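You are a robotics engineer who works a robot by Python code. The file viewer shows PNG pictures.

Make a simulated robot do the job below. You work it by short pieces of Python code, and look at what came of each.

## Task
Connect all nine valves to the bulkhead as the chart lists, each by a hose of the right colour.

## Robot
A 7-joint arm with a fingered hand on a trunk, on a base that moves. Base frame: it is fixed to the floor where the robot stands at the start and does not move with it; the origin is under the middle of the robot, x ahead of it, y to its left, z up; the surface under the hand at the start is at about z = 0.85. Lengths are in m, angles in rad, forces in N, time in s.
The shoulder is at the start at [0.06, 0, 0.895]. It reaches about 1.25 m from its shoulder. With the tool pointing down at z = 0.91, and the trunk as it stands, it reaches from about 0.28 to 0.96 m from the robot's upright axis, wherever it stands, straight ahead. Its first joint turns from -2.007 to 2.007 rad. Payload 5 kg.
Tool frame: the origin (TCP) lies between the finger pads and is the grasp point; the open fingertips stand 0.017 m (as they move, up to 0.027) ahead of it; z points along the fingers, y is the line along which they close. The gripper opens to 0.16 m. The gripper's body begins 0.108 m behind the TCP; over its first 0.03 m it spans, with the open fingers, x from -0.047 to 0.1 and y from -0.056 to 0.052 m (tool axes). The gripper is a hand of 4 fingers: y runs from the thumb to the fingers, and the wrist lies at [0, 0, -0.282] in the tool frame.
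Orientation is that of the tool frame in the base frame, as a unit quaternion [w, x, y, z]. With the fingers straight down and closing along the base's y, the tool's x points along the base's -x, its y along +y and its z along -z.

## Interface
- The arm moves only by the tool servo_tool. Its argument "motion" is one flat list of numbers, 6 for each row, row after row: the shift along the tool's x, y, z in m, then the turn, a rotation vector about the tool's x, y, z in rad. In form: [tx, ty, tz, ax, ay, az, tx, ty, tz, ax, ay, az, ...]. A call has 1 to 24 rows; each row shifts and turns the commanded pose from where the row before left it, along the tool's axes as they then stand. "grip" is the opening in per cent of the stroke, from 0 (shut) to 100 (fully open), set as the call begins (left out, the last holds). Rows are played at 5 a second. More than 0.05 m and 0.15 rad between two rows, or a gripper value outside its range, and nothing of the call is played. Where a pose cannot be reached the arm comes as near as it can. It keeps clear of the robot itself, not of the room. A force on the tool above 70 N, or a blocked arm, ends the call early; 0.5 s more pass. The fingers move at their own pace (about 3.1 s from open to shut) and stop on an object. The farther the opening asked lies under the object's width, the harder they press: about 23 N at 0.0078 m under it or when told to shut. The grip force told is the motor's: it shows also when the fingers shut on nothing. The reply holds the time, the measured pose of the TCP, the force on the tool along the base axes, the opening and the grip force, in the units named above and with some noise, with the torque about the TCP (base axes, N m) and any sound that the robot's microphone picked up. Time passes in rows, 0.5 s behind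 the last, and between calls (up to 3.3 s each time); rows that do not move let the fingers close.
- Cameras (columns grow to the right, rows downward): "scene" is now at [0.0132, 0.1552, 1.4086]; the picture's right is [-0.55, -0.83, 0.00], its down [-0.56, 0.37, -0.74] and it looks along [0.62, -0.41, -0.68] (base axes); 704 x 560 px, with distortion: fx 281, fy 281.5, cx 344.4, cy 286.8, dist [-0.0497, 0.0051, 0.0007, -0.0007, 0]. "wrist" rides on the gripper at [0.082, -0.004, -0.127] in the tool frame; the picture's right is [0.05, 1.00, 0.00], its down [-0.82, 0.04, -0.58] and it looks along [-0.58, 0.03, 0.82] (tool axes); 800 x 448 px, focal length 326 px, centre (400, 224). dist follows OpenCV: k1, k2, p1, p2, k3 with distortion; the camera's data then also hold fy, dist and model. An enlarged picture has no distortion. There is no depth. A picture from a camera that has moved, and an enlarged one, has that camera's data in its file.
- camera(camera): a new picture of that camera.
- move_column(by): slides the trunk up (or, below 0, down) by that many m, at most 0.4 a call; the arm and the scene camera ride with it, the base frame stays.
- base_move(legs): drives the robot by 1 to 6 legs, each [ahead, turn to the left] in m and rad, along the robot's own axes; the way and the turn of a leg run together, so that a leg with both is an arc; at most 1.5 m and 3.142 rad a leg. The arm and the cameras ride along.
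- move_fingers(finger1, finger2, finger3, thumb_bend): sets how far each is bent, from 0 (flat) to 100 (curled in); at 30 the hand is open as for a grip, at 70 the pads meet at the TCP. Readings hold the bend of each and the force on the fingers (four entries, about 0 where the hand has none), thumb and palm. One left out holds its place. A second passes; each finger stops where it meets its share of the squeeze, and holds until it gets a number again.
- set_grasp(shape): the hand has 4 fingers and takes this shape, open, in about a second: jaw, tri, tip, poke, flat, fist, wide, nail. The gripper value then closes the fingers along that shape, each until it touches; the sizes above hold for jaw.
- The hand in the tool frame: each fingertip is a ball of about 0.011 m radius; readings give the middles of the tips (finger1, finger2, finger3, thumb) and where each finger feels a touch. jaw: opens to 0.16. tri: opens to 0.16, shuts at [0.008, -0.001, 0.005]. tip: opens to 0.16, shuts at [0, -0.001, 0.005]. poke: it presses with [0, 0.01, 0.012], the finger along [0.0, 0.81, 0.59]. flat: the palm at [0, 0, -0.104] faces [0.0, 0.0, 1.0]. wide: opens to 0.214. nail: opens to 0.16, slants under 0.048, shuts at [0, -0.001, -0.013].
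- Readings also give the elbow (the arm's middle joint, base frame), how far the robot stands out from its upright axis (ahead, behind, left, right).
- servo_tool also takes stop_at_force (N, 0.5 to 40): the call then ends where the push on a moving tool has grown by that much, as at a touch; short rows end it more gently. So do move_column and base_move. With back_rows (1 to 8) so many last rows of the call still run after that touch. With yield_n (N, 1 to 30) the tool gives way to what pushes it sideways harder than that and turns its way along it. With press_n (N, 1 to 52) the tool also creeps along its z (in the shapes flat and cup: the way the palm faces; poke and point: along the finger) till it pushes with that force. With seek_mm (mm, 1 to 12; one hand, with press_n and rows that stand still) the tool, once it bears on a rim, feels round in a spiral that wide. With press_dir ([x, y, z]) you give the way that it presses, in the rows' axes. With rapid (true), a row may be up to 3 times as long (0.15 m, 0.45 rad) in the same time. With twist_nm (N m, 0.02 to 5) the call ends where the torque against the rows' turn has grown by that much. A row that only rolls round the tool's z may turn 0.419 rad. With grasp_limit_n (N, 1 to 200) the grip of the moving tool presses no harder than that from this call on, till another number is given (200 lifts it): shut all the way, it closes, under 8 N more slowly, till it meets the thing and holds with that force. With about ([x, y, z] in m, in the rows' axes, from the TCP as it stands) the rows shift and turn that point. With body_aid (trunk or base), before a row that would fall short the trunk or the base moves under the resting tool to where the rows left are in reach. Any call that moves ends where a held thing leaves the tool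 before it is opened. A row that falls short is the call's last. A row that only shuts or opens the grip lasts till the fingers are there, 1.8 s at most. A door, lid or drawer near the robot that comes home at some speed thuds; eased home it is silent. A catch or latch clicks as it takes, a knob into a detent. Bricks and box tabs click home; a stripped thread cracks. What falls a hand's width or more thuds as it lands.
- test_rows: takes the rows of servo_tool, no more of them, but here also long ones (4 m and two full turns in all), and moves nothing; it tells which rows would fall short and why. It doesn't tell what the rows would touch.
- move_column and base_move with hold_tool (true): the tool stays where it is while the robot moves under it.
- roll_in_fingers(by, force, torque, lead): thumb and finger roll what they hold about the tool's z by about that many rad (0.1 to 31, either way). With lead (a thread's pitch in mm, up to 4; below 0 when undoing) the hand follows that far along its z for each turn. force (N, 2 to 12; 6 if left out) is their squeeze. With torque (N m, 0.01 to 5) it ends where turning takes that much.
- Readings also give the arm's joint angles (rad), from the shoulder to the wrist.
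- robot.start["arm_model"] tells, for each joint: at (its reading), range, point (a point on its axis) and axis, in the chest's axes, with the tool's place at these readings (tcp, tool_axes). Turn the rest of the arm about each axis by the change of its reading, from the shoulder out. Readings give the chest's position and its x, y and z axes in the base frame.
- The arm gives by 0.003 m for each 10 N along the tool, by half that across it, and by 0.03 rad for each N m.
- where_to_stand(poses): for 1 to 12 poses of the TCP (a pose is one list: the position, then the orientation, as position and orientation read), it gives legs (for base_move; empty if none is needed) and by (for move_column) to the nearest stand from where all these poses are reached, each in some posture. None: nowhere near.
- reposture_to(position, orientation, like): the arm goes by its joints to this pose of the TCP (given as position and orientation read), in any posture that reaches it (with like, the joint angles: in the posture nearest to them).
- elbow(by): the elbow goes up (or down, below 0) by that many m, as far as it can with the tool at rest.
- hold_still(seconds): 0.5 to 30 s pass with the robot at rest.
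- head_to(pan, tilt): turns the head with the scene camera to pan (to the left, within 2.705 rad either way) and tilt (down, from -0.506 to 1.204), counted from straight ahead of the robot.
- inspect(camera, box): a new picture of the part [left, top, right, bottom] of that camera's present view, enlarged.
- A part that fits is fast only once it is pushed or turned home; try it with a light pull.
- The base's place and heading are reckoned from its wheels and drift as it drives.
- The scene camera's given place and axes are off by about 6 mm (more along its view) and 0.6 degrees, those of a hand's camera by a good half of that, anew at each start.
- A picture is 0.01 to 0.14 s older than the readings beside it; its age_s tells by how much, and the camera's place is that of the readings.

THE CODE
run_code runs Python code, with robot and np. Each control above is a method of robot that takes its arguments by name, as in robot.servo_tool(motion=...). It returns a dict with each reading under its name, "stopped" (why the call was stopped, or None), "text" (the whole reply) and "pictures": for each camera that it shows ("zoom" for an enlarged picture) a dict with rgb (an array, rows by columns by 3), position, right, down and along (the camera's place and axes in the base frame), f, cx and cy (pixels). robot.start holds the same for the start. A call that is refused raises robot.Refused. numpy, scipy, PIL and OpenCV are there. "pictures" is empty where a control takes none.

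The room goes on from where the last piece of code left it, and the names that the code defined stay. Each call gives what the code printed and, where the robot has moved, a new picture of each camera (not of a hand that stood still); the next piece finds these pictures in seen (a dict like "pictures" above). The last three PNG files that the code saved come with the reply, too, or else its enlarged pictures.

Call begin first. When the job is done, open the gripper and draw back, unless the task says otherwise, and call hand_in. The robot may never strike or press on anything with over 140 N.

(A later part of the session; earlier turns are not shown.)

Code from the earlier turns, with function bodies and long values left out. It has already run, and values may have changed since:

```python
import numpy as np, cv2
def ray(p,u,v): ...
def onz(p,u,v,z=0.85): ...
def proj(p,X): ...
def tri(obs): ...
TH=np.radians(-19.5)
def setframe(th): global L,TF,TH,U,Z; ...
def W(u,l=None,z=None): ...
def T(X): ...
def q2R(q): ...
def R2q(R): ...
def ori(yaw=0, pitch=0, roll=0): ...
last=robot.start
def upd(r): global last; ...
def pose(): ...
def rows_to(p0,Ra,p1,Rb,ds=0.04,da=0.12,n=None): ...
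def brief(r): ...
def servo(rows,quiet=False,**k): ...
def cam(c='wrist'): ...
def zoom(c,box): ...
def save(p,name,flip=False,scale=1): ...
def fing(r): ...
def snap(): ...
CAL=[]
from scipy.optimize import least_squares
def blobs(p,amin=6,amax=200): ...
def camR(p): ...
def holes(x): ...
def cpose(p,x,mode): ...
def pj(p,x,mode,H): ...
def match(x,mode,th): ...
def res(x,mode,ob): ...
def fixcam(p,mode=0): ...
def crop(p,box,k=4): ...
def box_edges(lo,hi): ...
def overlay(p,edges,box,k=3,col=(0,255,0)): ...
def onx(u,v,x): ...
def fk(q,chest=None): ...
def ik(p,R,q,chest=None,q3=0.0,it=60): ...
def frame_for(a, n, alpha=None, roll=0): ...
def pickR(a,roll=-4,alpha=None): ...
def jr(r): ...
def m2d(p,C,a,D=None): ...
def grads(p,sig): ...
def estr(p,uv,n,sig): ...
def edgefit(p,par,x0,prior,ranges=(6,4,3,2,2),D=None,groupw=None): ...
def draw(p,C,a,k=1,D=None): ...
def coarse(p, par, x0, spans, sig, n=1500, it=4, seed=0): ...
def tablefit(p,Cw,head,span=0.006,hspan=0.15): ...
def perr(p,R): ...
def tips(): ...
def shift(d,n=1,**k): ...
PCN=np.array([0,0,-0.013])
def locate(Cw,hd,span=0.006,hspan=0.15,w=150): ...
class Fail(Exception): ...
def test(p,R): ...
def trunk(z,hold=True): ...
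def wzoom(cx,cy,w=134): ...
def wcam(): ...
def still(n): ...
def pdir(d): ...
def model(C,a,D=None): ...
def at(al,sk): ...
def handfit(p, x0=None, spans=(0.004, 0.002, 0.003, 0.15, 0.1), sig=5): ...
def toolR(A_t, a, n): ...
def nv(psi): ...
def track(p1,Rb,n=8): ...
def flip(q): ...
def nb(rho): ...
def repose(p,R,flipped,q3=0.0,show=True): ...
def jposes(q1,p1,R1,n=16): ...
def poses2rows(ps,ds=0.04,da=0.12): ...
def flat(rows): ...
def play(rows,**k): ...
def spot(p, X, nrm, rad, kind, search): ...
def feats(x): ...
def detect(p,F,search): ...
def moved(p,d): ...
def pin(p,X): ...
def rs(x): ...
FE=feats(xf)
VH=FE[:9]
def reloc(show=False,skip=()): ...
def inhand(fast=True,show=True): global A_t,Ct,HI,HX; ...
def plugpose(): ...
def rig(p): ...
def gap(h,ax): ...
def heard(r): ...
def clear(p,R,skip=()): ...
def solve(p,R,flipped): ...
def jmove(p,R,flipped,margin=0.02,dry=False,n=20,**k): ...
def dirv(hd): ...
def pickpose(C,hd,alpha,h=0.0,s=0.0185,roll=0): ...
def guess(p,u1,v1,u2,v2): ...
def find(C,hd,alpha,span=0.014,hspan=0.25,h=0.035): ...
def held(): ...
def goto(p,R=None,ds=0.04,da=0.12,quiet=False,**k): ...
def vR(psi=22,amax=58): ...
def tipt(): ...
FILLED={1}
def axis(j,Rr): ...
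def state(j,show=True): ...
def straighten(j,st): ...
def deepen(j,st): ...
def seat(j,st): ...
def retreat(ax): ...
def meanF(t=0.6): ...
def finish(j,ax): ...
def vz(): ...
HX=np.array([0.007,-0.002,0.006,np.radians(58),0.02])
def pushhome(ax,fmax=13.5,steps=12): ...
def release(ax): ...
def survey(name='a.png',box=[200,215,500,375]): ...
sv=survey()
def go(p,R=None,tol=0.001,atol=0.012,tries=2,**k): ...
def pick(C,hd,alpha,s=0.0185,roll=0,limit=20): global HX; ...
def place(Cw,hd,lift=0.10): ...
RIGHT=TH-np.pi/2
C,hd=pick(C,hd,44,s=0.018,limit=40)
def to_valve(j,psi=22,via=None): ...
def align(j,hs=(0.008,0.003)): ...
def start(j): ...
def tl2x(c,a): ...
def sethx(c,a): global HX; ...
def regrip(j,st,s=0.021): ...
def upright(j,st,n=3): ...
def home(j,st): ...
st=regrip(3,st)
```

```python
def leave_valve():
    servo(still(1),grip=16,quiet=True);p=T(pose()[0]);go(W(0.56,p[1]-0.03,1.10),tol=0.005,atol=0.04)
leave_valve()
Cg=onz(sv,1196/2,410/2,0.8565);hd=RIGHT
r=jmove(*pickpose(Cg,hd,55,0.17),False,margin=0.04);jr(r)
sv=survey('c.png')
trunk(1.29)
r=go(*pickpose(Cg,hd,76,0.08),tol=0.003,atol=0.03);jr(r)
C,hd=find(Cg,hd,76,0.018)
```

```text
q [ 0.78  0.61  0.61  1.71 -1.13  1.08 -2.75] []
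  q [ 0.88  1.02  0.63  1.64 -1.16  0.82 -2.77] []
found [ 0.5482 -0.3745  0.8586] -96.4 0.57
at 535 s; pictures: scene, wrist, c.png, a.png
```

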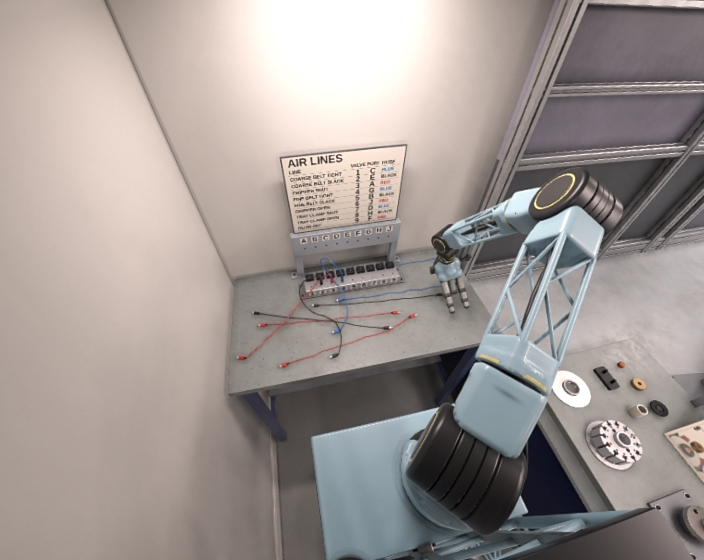

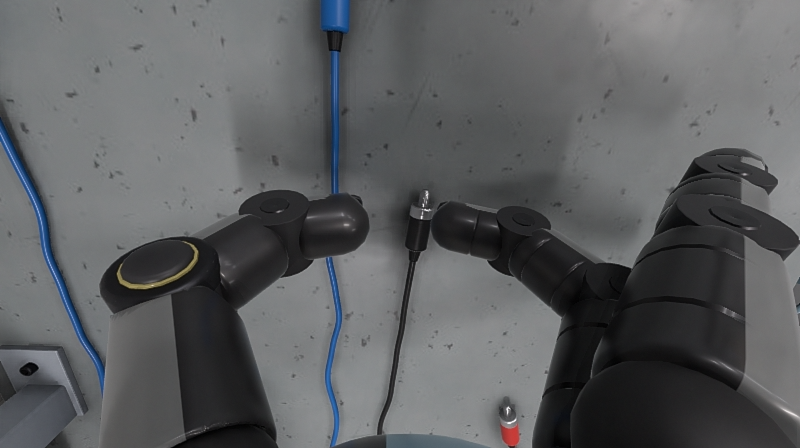

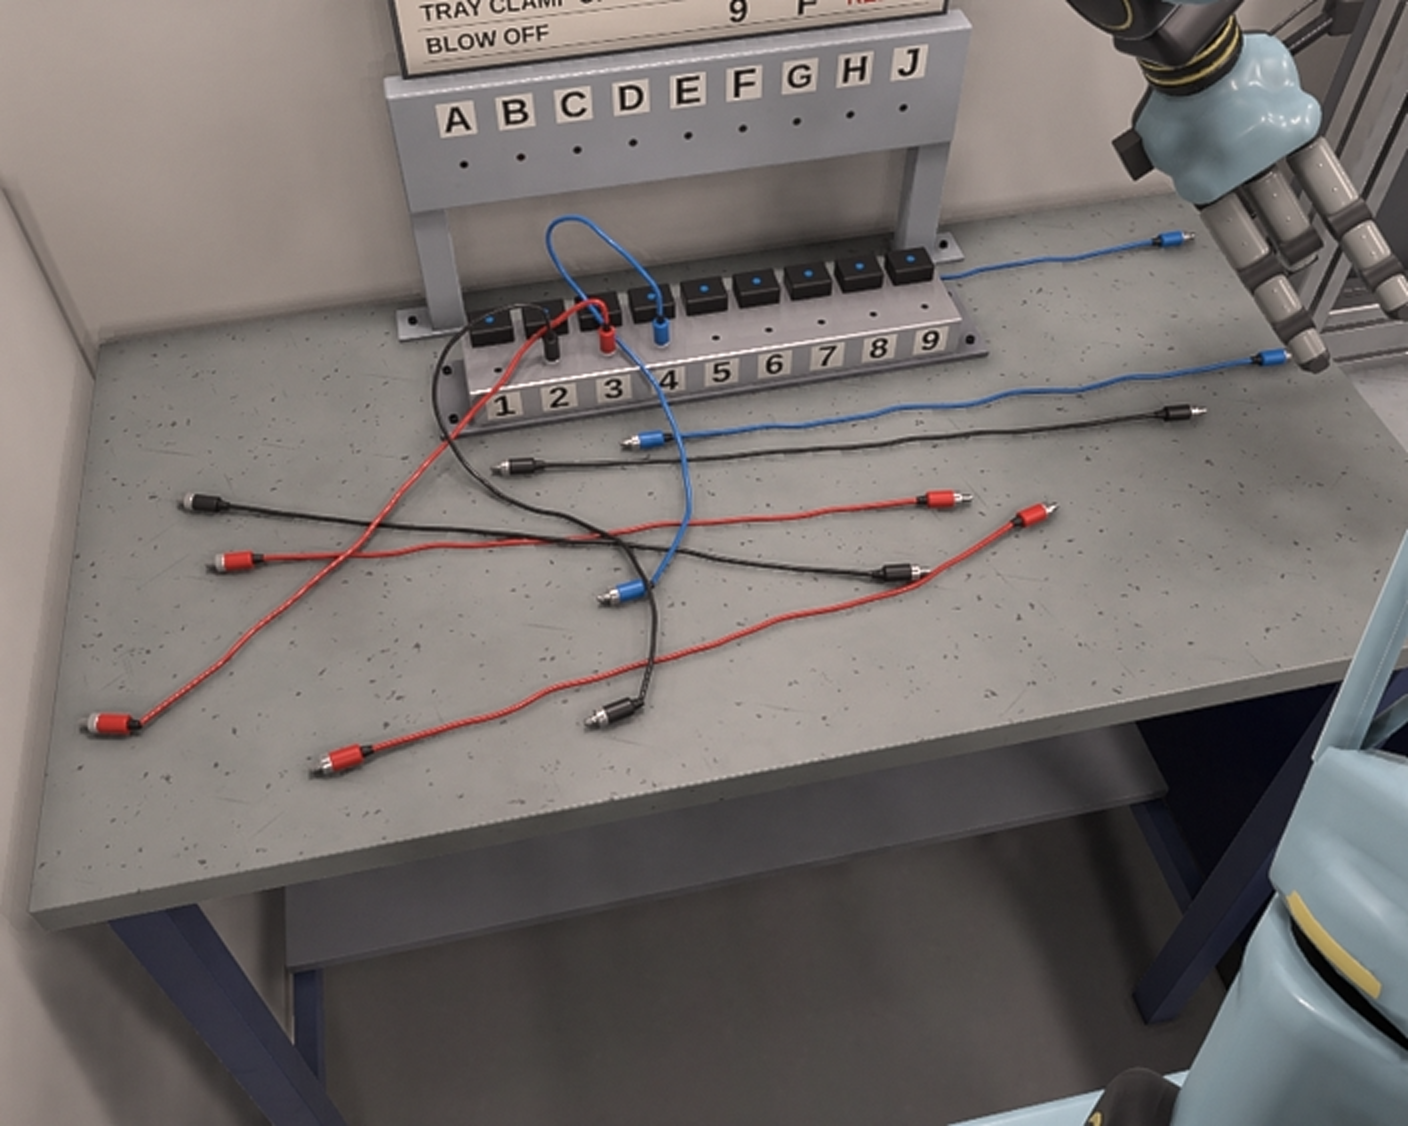

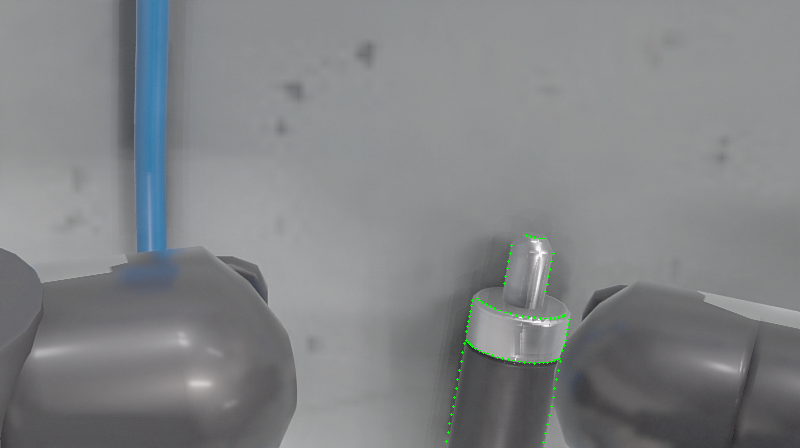

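```python
C,hd=pick(C,hd,76,s=0.016,roll=0,limit=40)
p0,R=pose();r=go(W(0.44,-0.42,1.02),R,tol=0.005,atol=0.04);jr(r)
r=upd(robot.move_column(by=0.22));brief(r)
sv=survey('c.png',[220,270,480,430])
```

```text
touch: tips z [0.8696 0.8603 0.857  0.8629] [0.0, 0.5, 1.9, 0.0, 0.6, 0.1]
[13.0, 74.0, 4.0, 58.0] [[0.0304, 0.11, -0.0037], [0.0002, 0.0113, -0.0126], [-0.0292, 0.122, -0.0122], [0.0003, -0.017, -0.014]] 0.0052 [0.0, 3.1, 5.3, 0.1, 3.2, 0.1] 4.9
[3.0, 74.0, 2.0, 59.0] [[0.0297, 0.1234, -0.0142], [0.0003, 0.0111, -0.0104], [-0.03, 0.1234, -0.0143], [0.0003, -0.017, -0.014]] 0.1289 [0.0, 9.0, 0.1, 0.0, 9.1, 0.0] 9.1
hand [ 3.22 -3.26  7.91] [81.   0.2] 0.66
  q [ 1.09  0.78  0.66  1.9  -1.08  0.76 -2.77] []
t 551.2 T [ 0.4375 -0.4174  1.2377] F [-0.   0.3 -0.2] M [-0.03 -0.04  0.02] w 0.13 gf 8.7 stop None
at 552 s; pictures: scene, wrist, b.png, c.png
```

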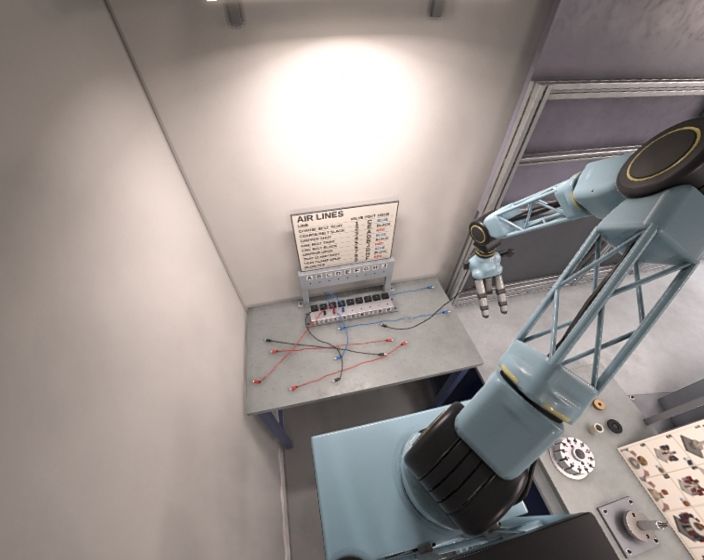

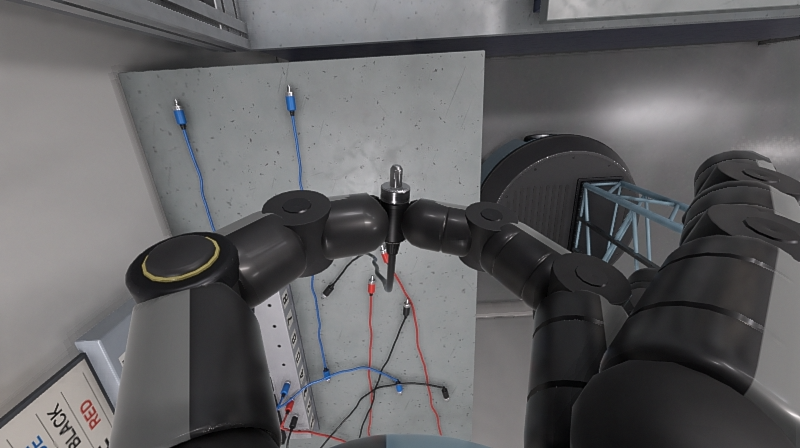

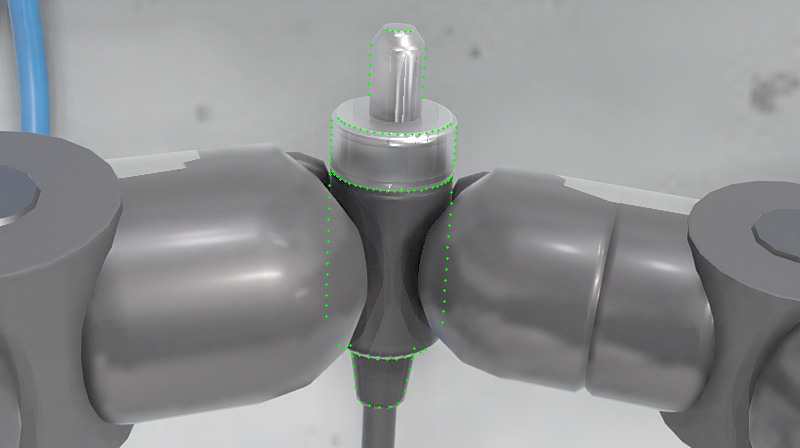

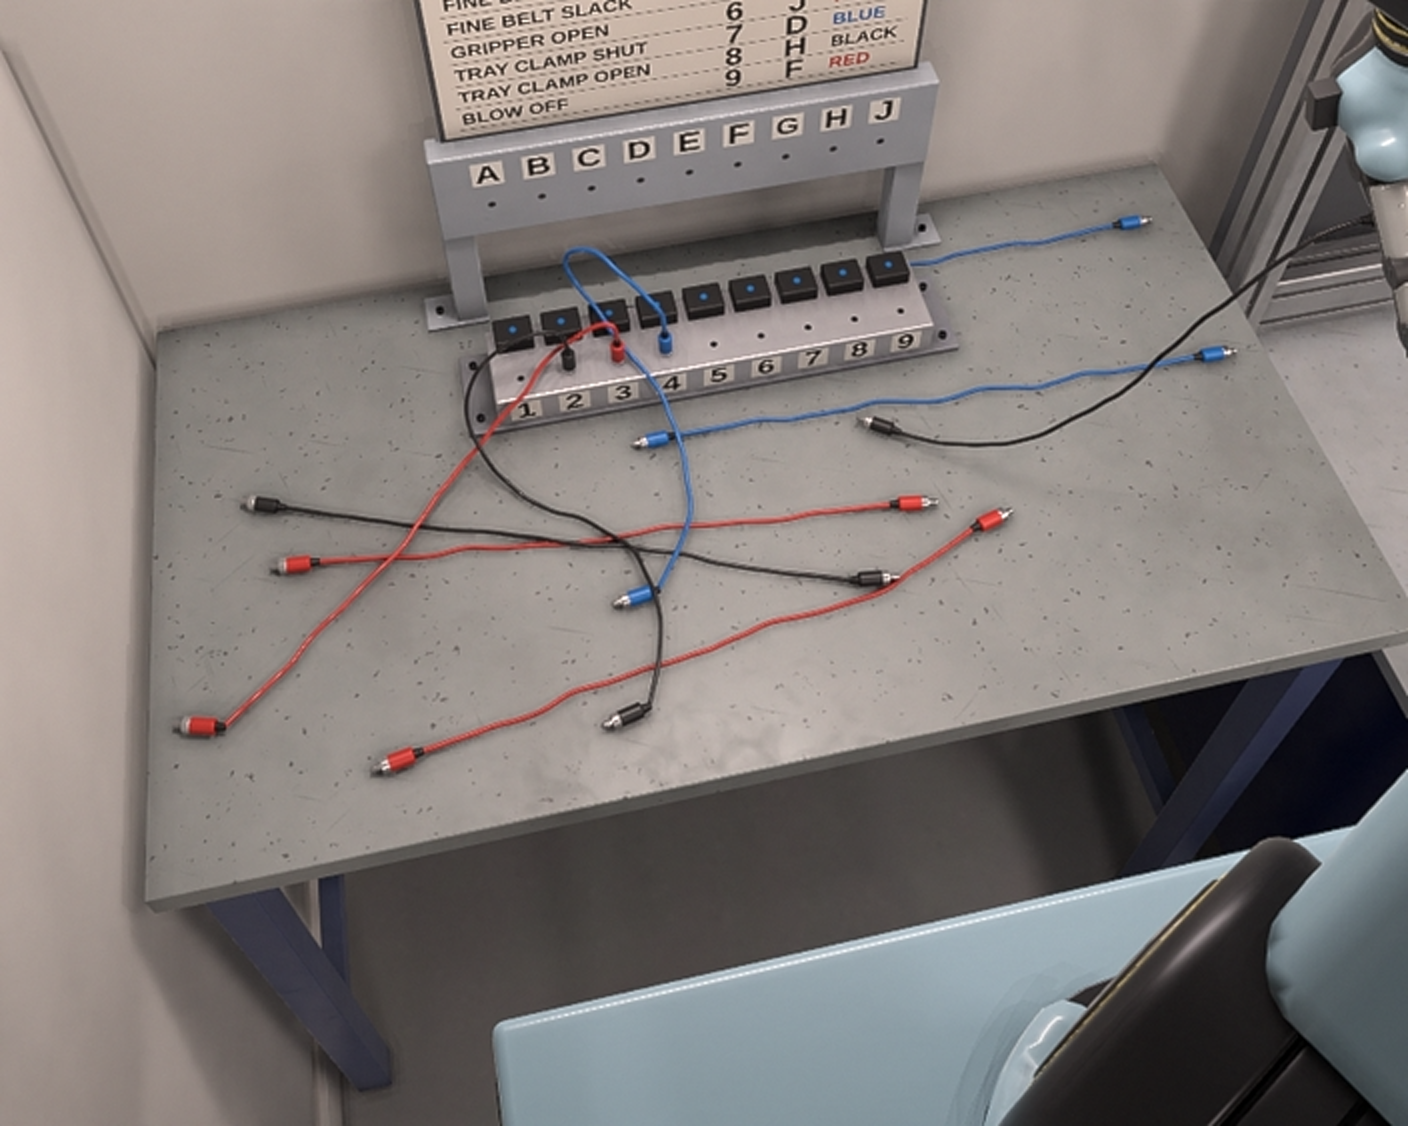

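```python
r=upd(robot.move_column(by=0.10))
p0,R=pose()
r=go(W(0.44,-0.34,1.425),R,tol=0.01,atol=0.05,ds=0.015);r=upd(robot.hold_still(seconds=1))
r=go(W(0.385,-0.07,1.425),R,tol=0.01,atol=0.05,ds=0.014);jr(r)
r=upd(robot.move_column(by=-0.12));sa=zoom('scene',[220,270,480,430]);save(sa,'a.png')
r=go(W(0.45,-0.28,1.18),R,tol=0.01,atol=0.05,ds=0.03);jr(r)
r=upd(robot.move_column(by=1.29-last['chest position'][2]));brief(r)
inhand();Cg,hd=place(W(0.365,-0.43,0),RIGHT,0.10)
r=go(*pickpose(Cg,hd,44,0.07),tol=0.004,atol=0.03)
trunk(1.1);sv=survey('c.png')
```

```text
q [ 0.76  0.46  0.88  2.29 -0.88  0.81 -2.26] []
  q [ 0.88  0.78  0.62  2.04 -1.17  0.72 -2.44] []
t 571.6 T [ 0.4503 -0.2814  0.9801] F [-0.2 -0.2 -0.5] M [-0.02  0.    0.02] w 0.13 gf 9.0 stop None
hand [ 3.3  -3.43  8.22] [82.7  0.3] 0.68
put down at [ 0.3673 -0.4304  0.8563] True [0.1, 9.7, 0.1, 0.0, 9.5, 0.0]
at 586 s; pictures: scene, wrist, a.png, c.png
```

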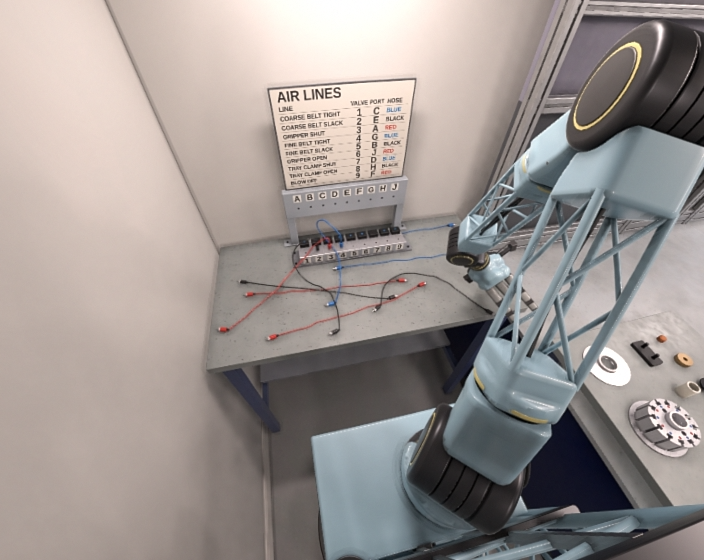

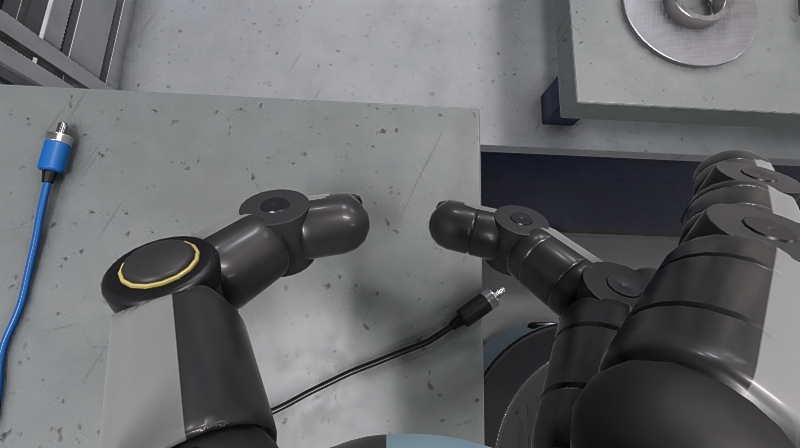

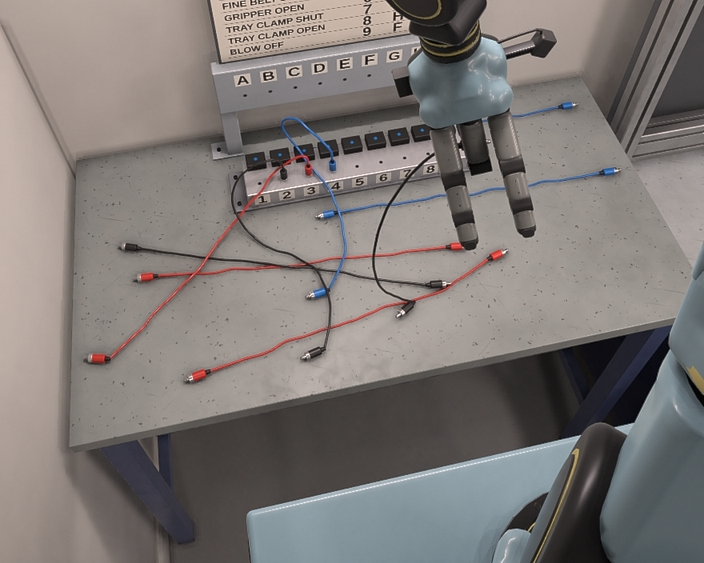

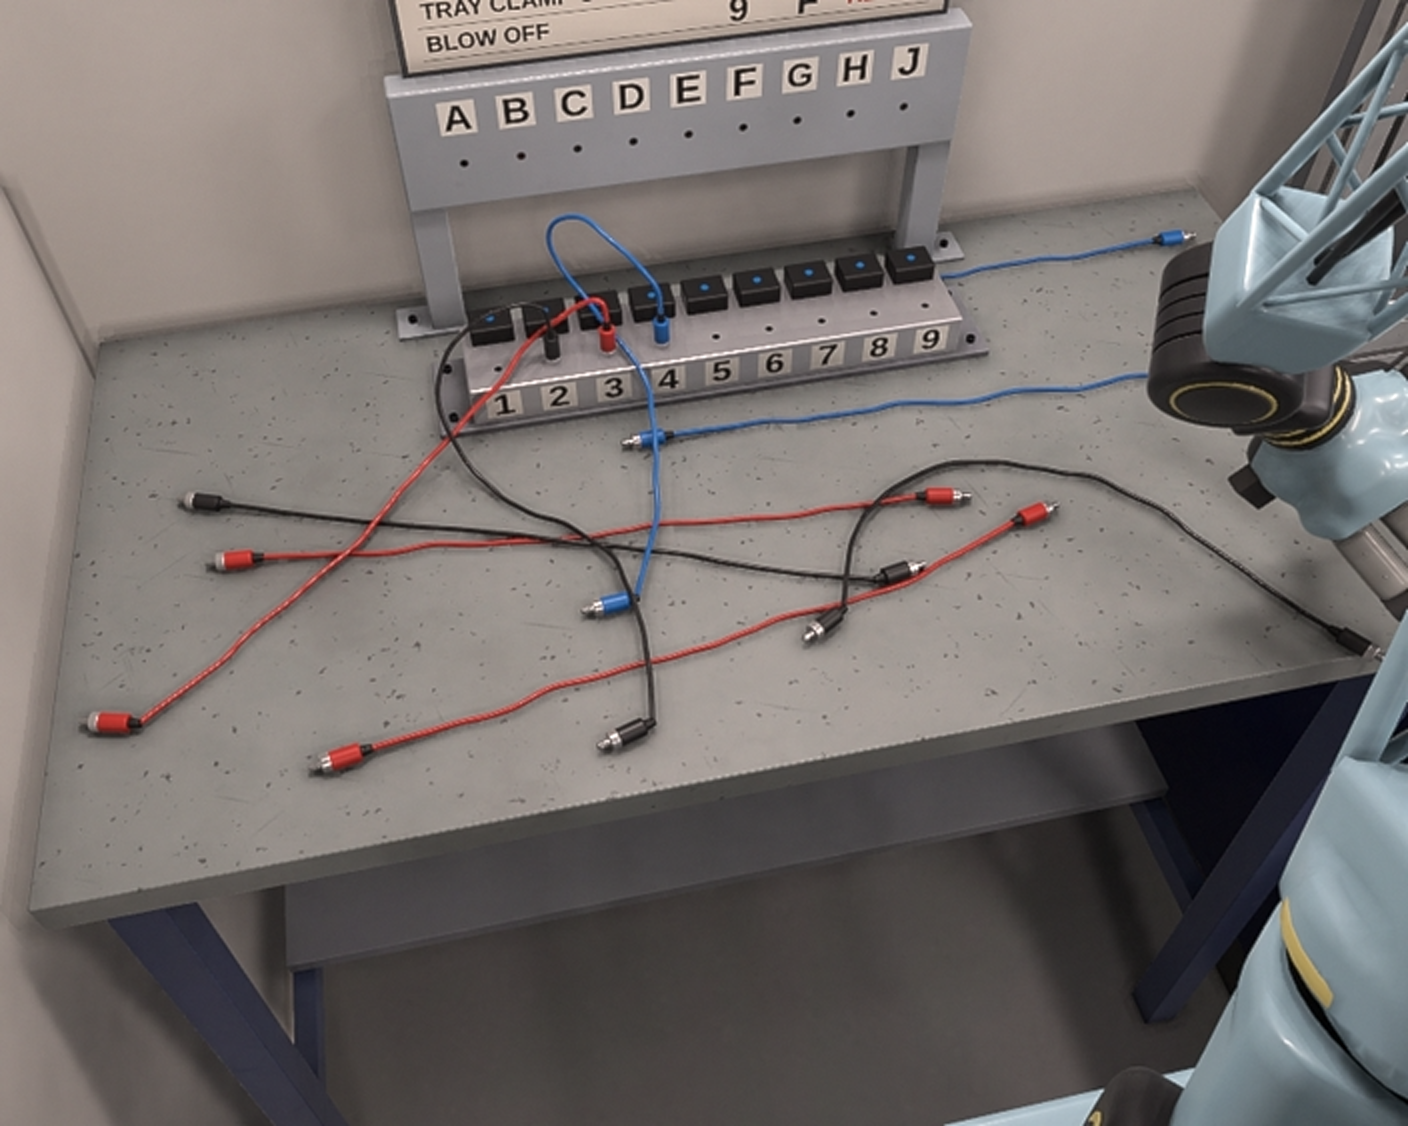

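```python
Cg,hd=guess(rig(cam()),495,298,463,318);print(T(Cg),np.degrees(hd-TH))
r=go(*pickpose(Cg,hd,46,0.07),tol=0.004,atol=0.03);jr(r)
C,hd=find(Cg,hd,46,0.008,0.15);print(clear(*pickpose(C,hd,46,0.0,0.019,-1.5)))
```

```text
[ 0.2971 -0.3806  0.8565] -147.86775560240403
  q [ 0.74  0.63  0.35  1.95 -0.85  1.29 -1.97] []
found [ 0.2985 -0.3845  0.8542] -144.4 0.88
(-0.0002, 'table', 3)
at 590 s; pictures: scene, wrist, a.png
```

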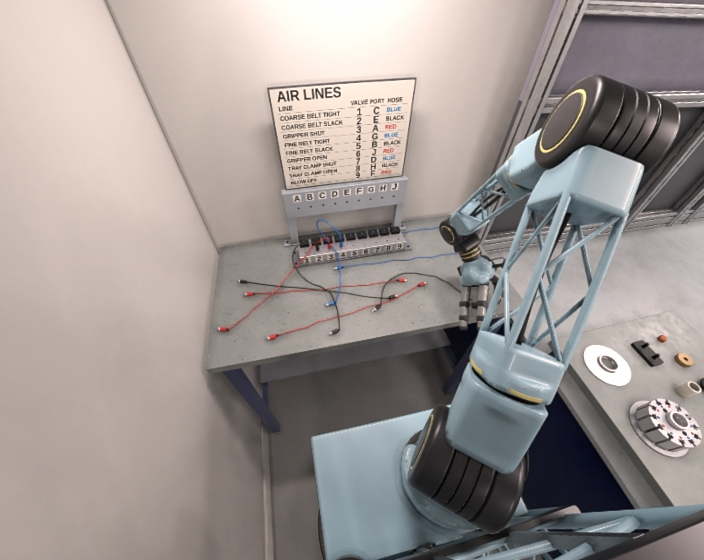

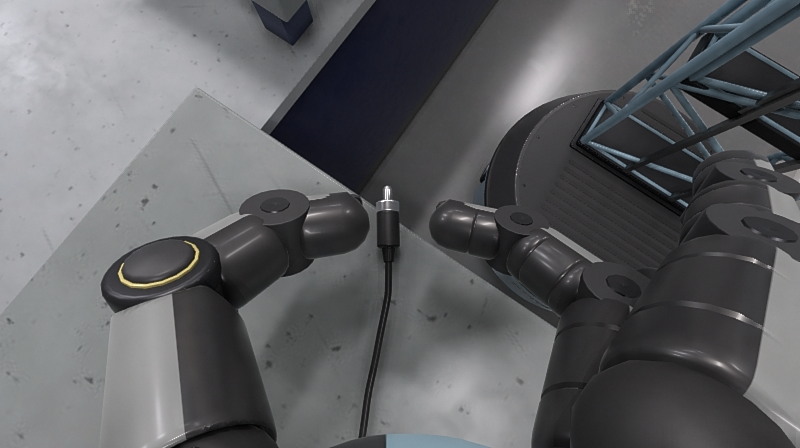

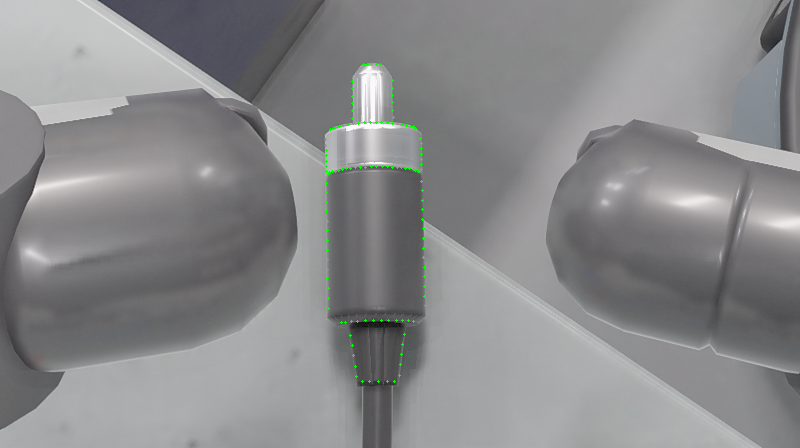

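```python
C,hd=pick(C,hd,46,s=0.019,roll=-1.2,limit=40)
p0,R=pose();go(p0+W(0.03,0,0.03),R,tol=0.005)
Rv=vR();to_valve(4);st=start(4)
```

```text
touch: tips z [0.8883 0.8628 0.8469 0.864 ] [0.0, 0.0, 0.0, 0.0, 0.3, 0.0]
[22.0, 74.0, 22.0, 58.0] [[0.0299, 0.1018, 0.0017], [-0.0004, 0.0114, -0.0117], [-0.0303, 0.1005, 0.0016], [-0.0006, -0.0181, -0.0142]] 0.006 [0.0, 4.8, 0.0, 0.1, 5.1, 0.0] 4.6
[2.0, 74.0, 5.0, 59.0] [[0.0293, 0.124, -0.014], [-0.0004, 0.0114, -0.0117], [-0.0301, 0.1205, -0.0129], [-0.0001, -0.0166, -0.0137]] 0.1293 [0.0, 8.1, 0.1, 0.1, 8.0, 0.0] 8.3
hand [ 3.5  -3.62  8.1 ] [51.5 -0.8] 0.7
hand [ 3.78 -3.83  8.73] [55.4 -1.2] 0.75
  q [ 0.39  0.59  0.27  2.11 -0.78 -0.51 -1.29] []
  tip height 22.3 lat [-1.5 -0.6  0. ] tilt 0.8 alpha 55.3 inl 0.69
  tip height 7.3 lat [-1.1 -0.4  0. ] tilt 0.7 alpha 55.4 inl 0.71
  tip height 3.6 lat [ 0.  -1.1  0. ] tilt 1.0 alpha 55.0 inl 0.67
  tip height 2.6 lat [ 0.7 -0.1 -0. ] tilt 0.8 alpha 55.2 inl 0.71
  tip height -1.1 lat [ 2.1 -1.1  0. ] tilt 2.6 alpha 52.8 inl 0.65
  missed, again
  tip height 1.7 lat [-1.5 -0.1  0. ] tilt 3.3 alpha 53.0 inl 0.64
  tip height 2.5 lat [ 0.5 -0.6 -0. ] tilt 3.1 alpha 53.0 inl 0.65
  tip height -2.2 lat [-0.9 -0.1  0. ] tilt 5.1 alpha 51.0 inl 0.69
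  tip height -2.4 lat [-1.7  0.1  0. ] tilt 2.4 alpha 53.9 inl 0.68
   F [-0.4 -0.5  0.2] slip 0.0
  tip height -2.9 lat [-0.5 -0.3  0. ] tilt 2.8 alpha 58.5 inl 0.65
   F [ 0.2 -0.8  2.1] slip 1.0
  tip height -3.0 lat [-0.9 -0.1  0. ] tilt 1.4 alpha 56.4 inl 0.65
   F [-0.1 -0.   2.8] slip 1.5
at 646 s; pictures: scene, wrist, b.png, a.png
```

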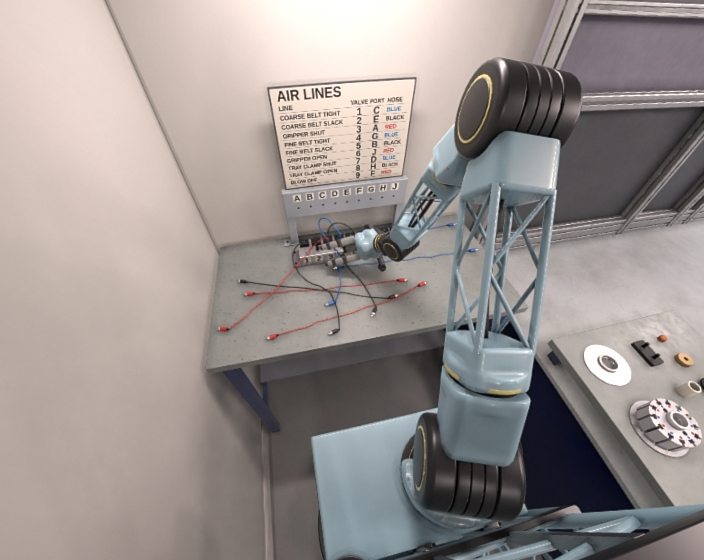

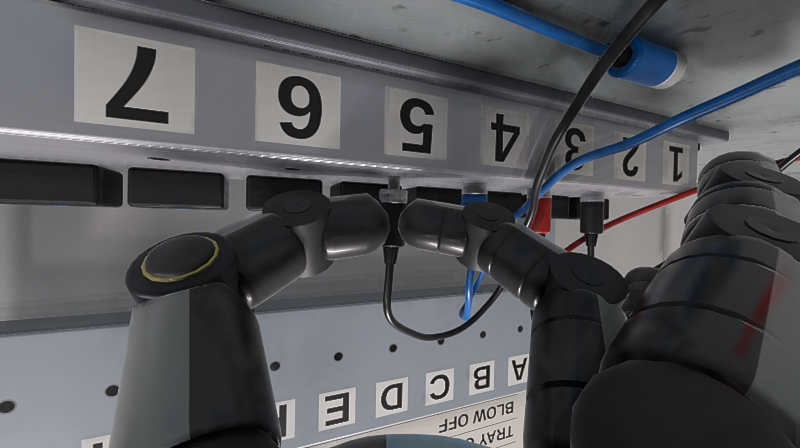

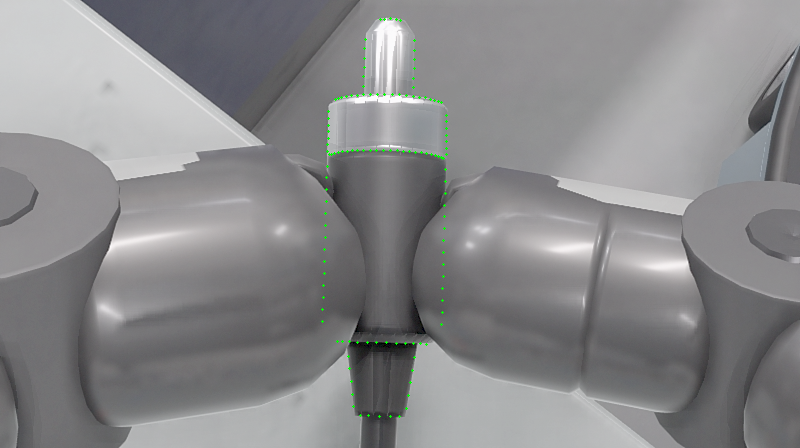

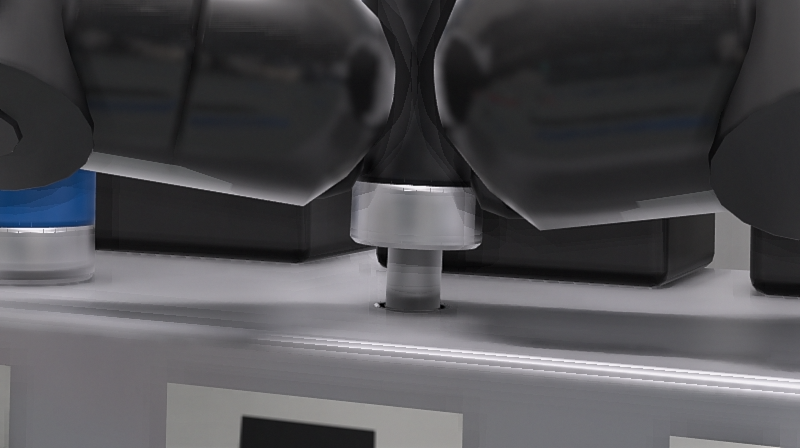

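```python
DBIAS=0.0008
def state(j,show=True):
    inhand(show=False);F,Rr,pf=reloc(False,skip=FILLED|{j});c,a=plugpose();ax=axis(j,Rr)
    v=c-pf['position'];c=c-DBIAS*v/np.linalg.norm(v)
    e=F[j]-(c+0.009*a);h=e@ax;lat=e-h*ax
    tilt=np.degrees(np.arccos(np.clip(a@ax,-1,1)))
    if show:print('  h %.1f lat %s tilt %.1f alpha %.1f inl %.2f'%(h*1000,(T(lat)*1000).round(1),tilt,np.degrees(HX[3]),HI['inl']))
    return dict(F=F,h=h,lat=lat,ax=ax,a=a,c=c,tilt=tilt,hole=F[j])
st=regrip(4,st);home(4,st)
leave_valve()
r=jmove(*pickpose(W(0.45,-0.42,0.8565),RIGHT,55,0.2),False,margin=0.04);sv=survey('c.png')
```

```text
h -1.9 lat [ 1.8 -0.2 -0. ] tilt 2.3 alpha 56.6 inl 0.85
Traceback (most recent call last):
  File "code82", line 9, in <module>
    st=regrip(4,st);home(4,st)
  File "code76", line 12, in regrip
    if st['h']>-0.002 or HI['inl']<0.4:save(HI['im'],'a.png');raise Fail('plug not standing')
                                                              ^^^^^^^^^^^^^^^^^^^^^^^^^^^^^^^
Fail: plug not standing
at 648 s; pictures: scene, wrist, a.png
```

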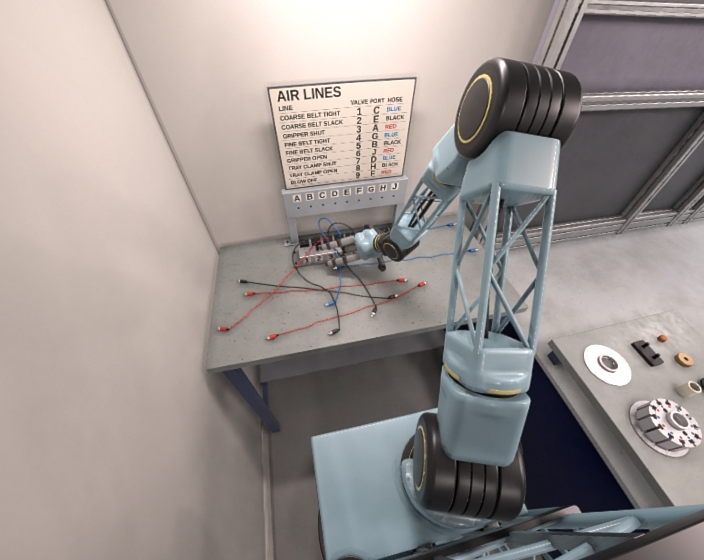

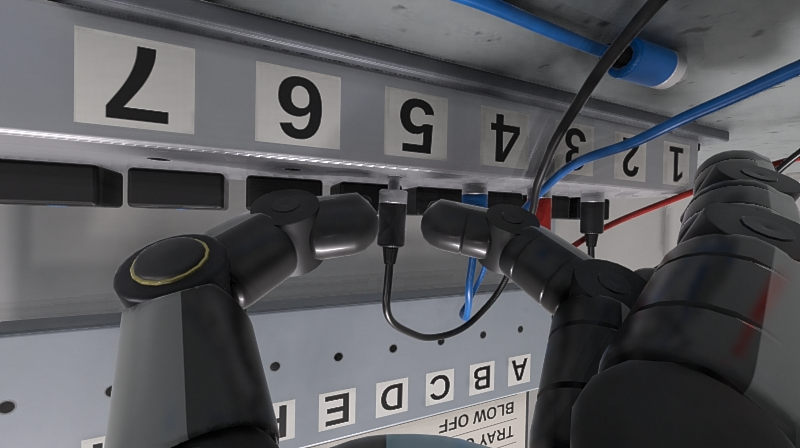

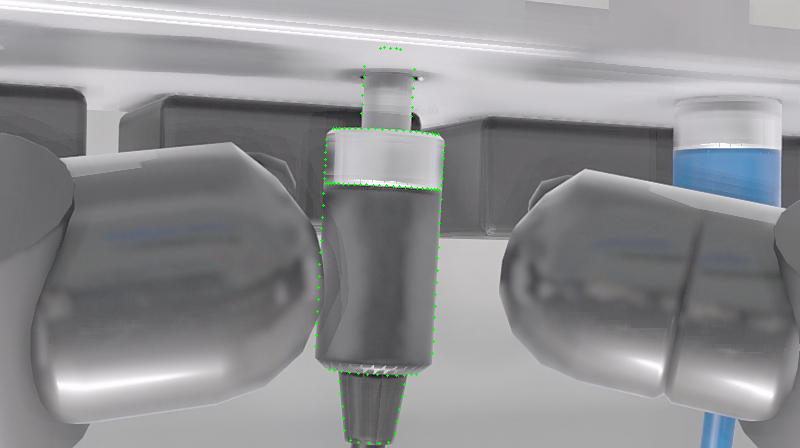

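```python
for i in range(2):F,Rr,pf=reloc(True,skip=FILLED|{4});st=state(4)
def regrip(j,st,s=0.021,opened=False):
    ax=st['ax']
    if not opened:
        f=-np.array(last['ft_force'])@ax
        shift(-0.0004*max(f-1.5,0)*ax,1,quiet=True)
        r=servo(still(3),grip=11,quiet=True)
    inhand(False,False);st=state(j)
    if st['h']>-0.0012 or HI['inl']<0.4:save(HI['im'],'a.png');raise Fail('plug not standing')
    for k in range(3):
        p0,R=pose();d=st['c']-s*st['a']-(p0+R@(PCN+[0,-0.0015,-0.001]))
        if k and np.linalg.norm(d)<0.0013:break
        r=shift(d*(1 if k==0 else 0.7),4,stop_at_force=5,quiet=True)
        if r['stopped']:brief(r);raise Fail('regrip blocked')
        sethx(st['c'],st['a']);inhand(False,False);st=state(j)
    i0=wzoom(397,205,200)['rgb'][::-1,::-1]
    r=servo(still(2)+[list(pose()[1].T@ax*0.0007)+[0,0,0]]*3+still(2),grip=0,grasp_limit_n=200,quiet=True)
    r=upd(robot.move_fingers(finger1=0,finger3=0));print('  ',r['finger forces'],r.get('touch'),T(r['ft_force']).round(1))
    if not held():raise Fail('no grip')
    inhand(False,False);st=state(j);st['i0']=i0
    return st
st=regrip(4,st,opened=True);home(4,st)
leave_valve()
r=jmove(*pickpose(W(0.45,-0.42,0.8565),RIGHT,55,0.2),False,margin=0.04);sv=survey('c.png')
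```

```text
reloc [9, 10, 12, 13, 14] rms 0.03 d [ 0.9 -0.8  0.9] [-0.13  0.07  0.16] sd [0.9  1.27 1.75]
  h -1.9 lat [ 1.7 -0.2 -0. ] tilt 2.3 alpha 56.6 inl 0.85
reloc [9, 10, 12, 13, 14] rms 0.03 d [ 0.9 -0.8  0.9] [-0.12  0.06  0.16] sd [0.9  1.27 1.74]
  h -1.9 lat [ 1.8 -0.2 -0. ] tilt 2.3 alpha 56.6 inl 0.82
  h -1.9 lat [ 1.8 -0.2 -0. ] tilt 2.5 alpha 56.9 inl 0.84
  h -2.7 lat [-0.9 -0.2  0. ] tilt 1.7 alpha 56.1 inl 0.79
   [0.0, 19.2, 0.0, 0.0, 18.6, 0.1] [None, [0.0, 0.0063, -0.0133], None, [-0.0003, -0.0075, -0.0152]] [0.7 0.5 2.8]
  h -1.8 lat [-0.3  0.   0. ] tilt 3.9 alpha 52.5 inl 0.72
  h -2.1 lat [-0.4 -0.3  0. ] tilt 2.1 alpha 54.1 inl 0.70
   F [-0.3 -1.3  3. ] []
   push [-0.8 -1.3  5.4] [];   push [-1.1 -1.   9.4] [];   push [0.2 1.  8.4] ['heard: snap'];   push [ 1.5 -1.6 14.1] [];   push [ 0.3  1.9 15.9] [];
  h -10.0 lat [-3.  -1.5  0. ] tilt 1.7 alpha 54.3 inl 0.50
t 670.9 T [ 0.6255 -0.022   0.9738] F [0.2 0.3 0.5] M [-0.04 -0.01  0.03] w 0.0171 gf 0.1 stop None
[]
Traceback (most recent call last):
  File "code83", line 24, in <module>
    r=jmove(*pickpose(W(0.45,-0.42,0.8565),RIGHT,55,0.2),False,margin=0.04);sv=survey('c.png')
  File "code47", line 22, in jmove
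    if (q1<JR[:,0]+0.03).any() or (q1>JR[:,1]-0.03).any():raise Fail('limits %s'%q1.round(2))
                                                          ^^^^^^^^^^^^^^^^^^^^^^^^^^^^^^^^^^^
Fail: limits [ 0.44  0.34  0.    1.95 -0.85  0.76 -2.98]
at 673 s; pictures: scene, wrist, a.png
```

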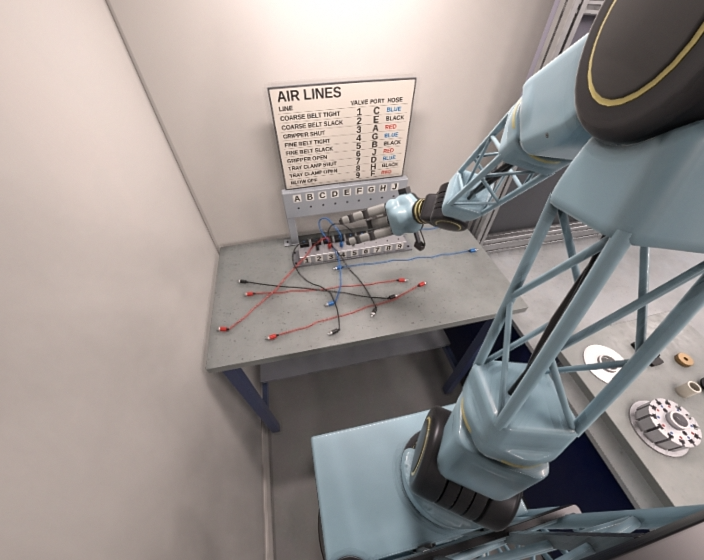

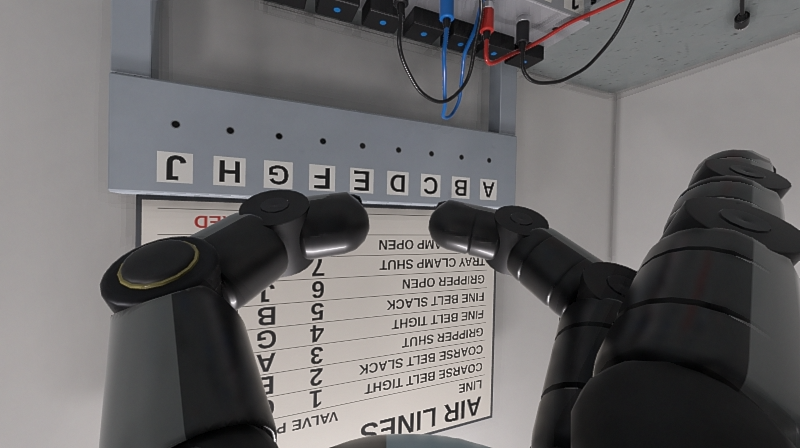

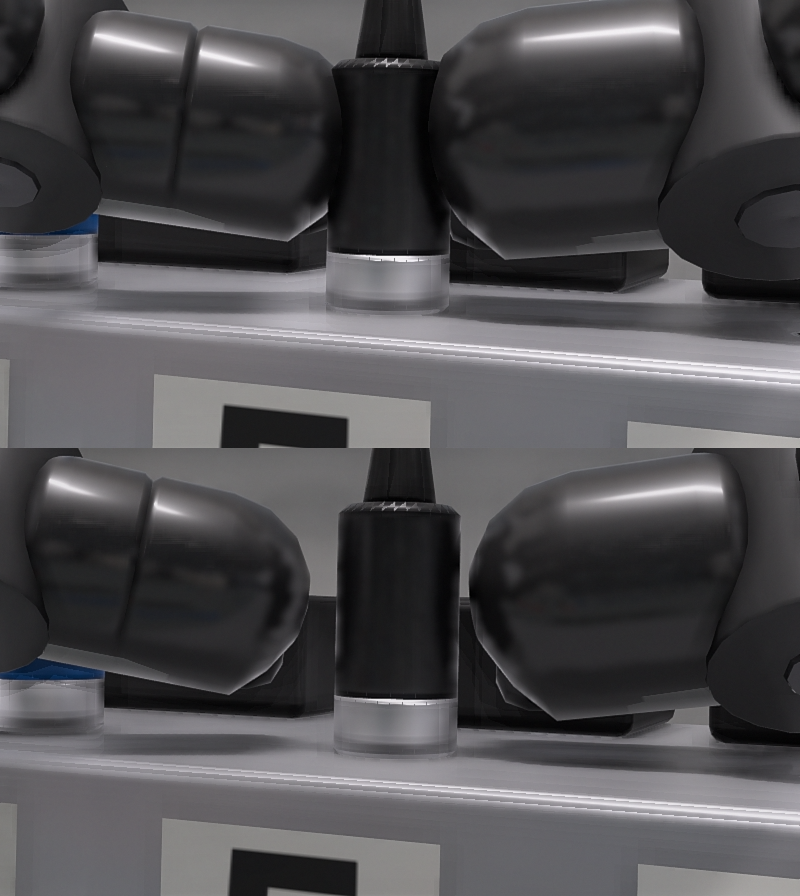

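```python
def posefix(p):
    d=np.zeros(6)
    for s in (8,3):
        ob=detect(moved(p,d),FE,s);J=[j for j,_ in ob];Qs=np.array([q for _,q in ob])
        o=least_squares(lambda d:np.r_[(pin(moved(p,d),FE[J])-Qs).ravel()/0.25,d/np.r_[[0.003]*3,[0.008]*3]],d,loss='soft_l1',x_scale=0.001);d=o.x
    return moved(p,d)
cb=[]
for p in CAL:
    q=fixcam(p,1);q['cx']-=0.5;q['cy']-=0.5;cb.append(posefix(q))
LF=(FE[0]-FE[8])/0.36;UF=np.cross(LF,Z);RES=0.0004
def ortho(p,c,hw,hh):
    xs=np.arange(-hw,hw+1)*RES;ys=np.arange(-hh,hh+1)*RES
    P=c-xs[None,:,None]*LF-ys[:,None,None]*Z;uv=pin(p,P.reshape(-1,3)).reshape(len(ys),len(xs),2).astype(np.float32)
    if 'gray' not in p:p['gray']=p['rgb'].astype(np.float32).mean(2)
    ok=uv[...,0].min()>0 and uv[...,0].max()<p['rgb'].shape[1]-1 and uv[...,1].min()>0 and uv[...,1].max()<p['rgb'].shape[0]-1 and (c-p['position'])@p['along']>0.03
    return cv2.remap(p['gray'],uv[...,0],uv[...,1],cv2.INTER_CUBIC),ok
rows_=[ortho(cb[k],FE[4]-0.021*UF-0.02*Z,540,70)[0] for k in (0,2,7,8)]+[ortho(cb[k],FE[13]+0.035*Z,540,70)[0] for k in (0,2,3,7)]
save(np.clip(np.vstack(rows_),0,255),'a.png')
```

```text
at 673 s; pictures: a.png
```

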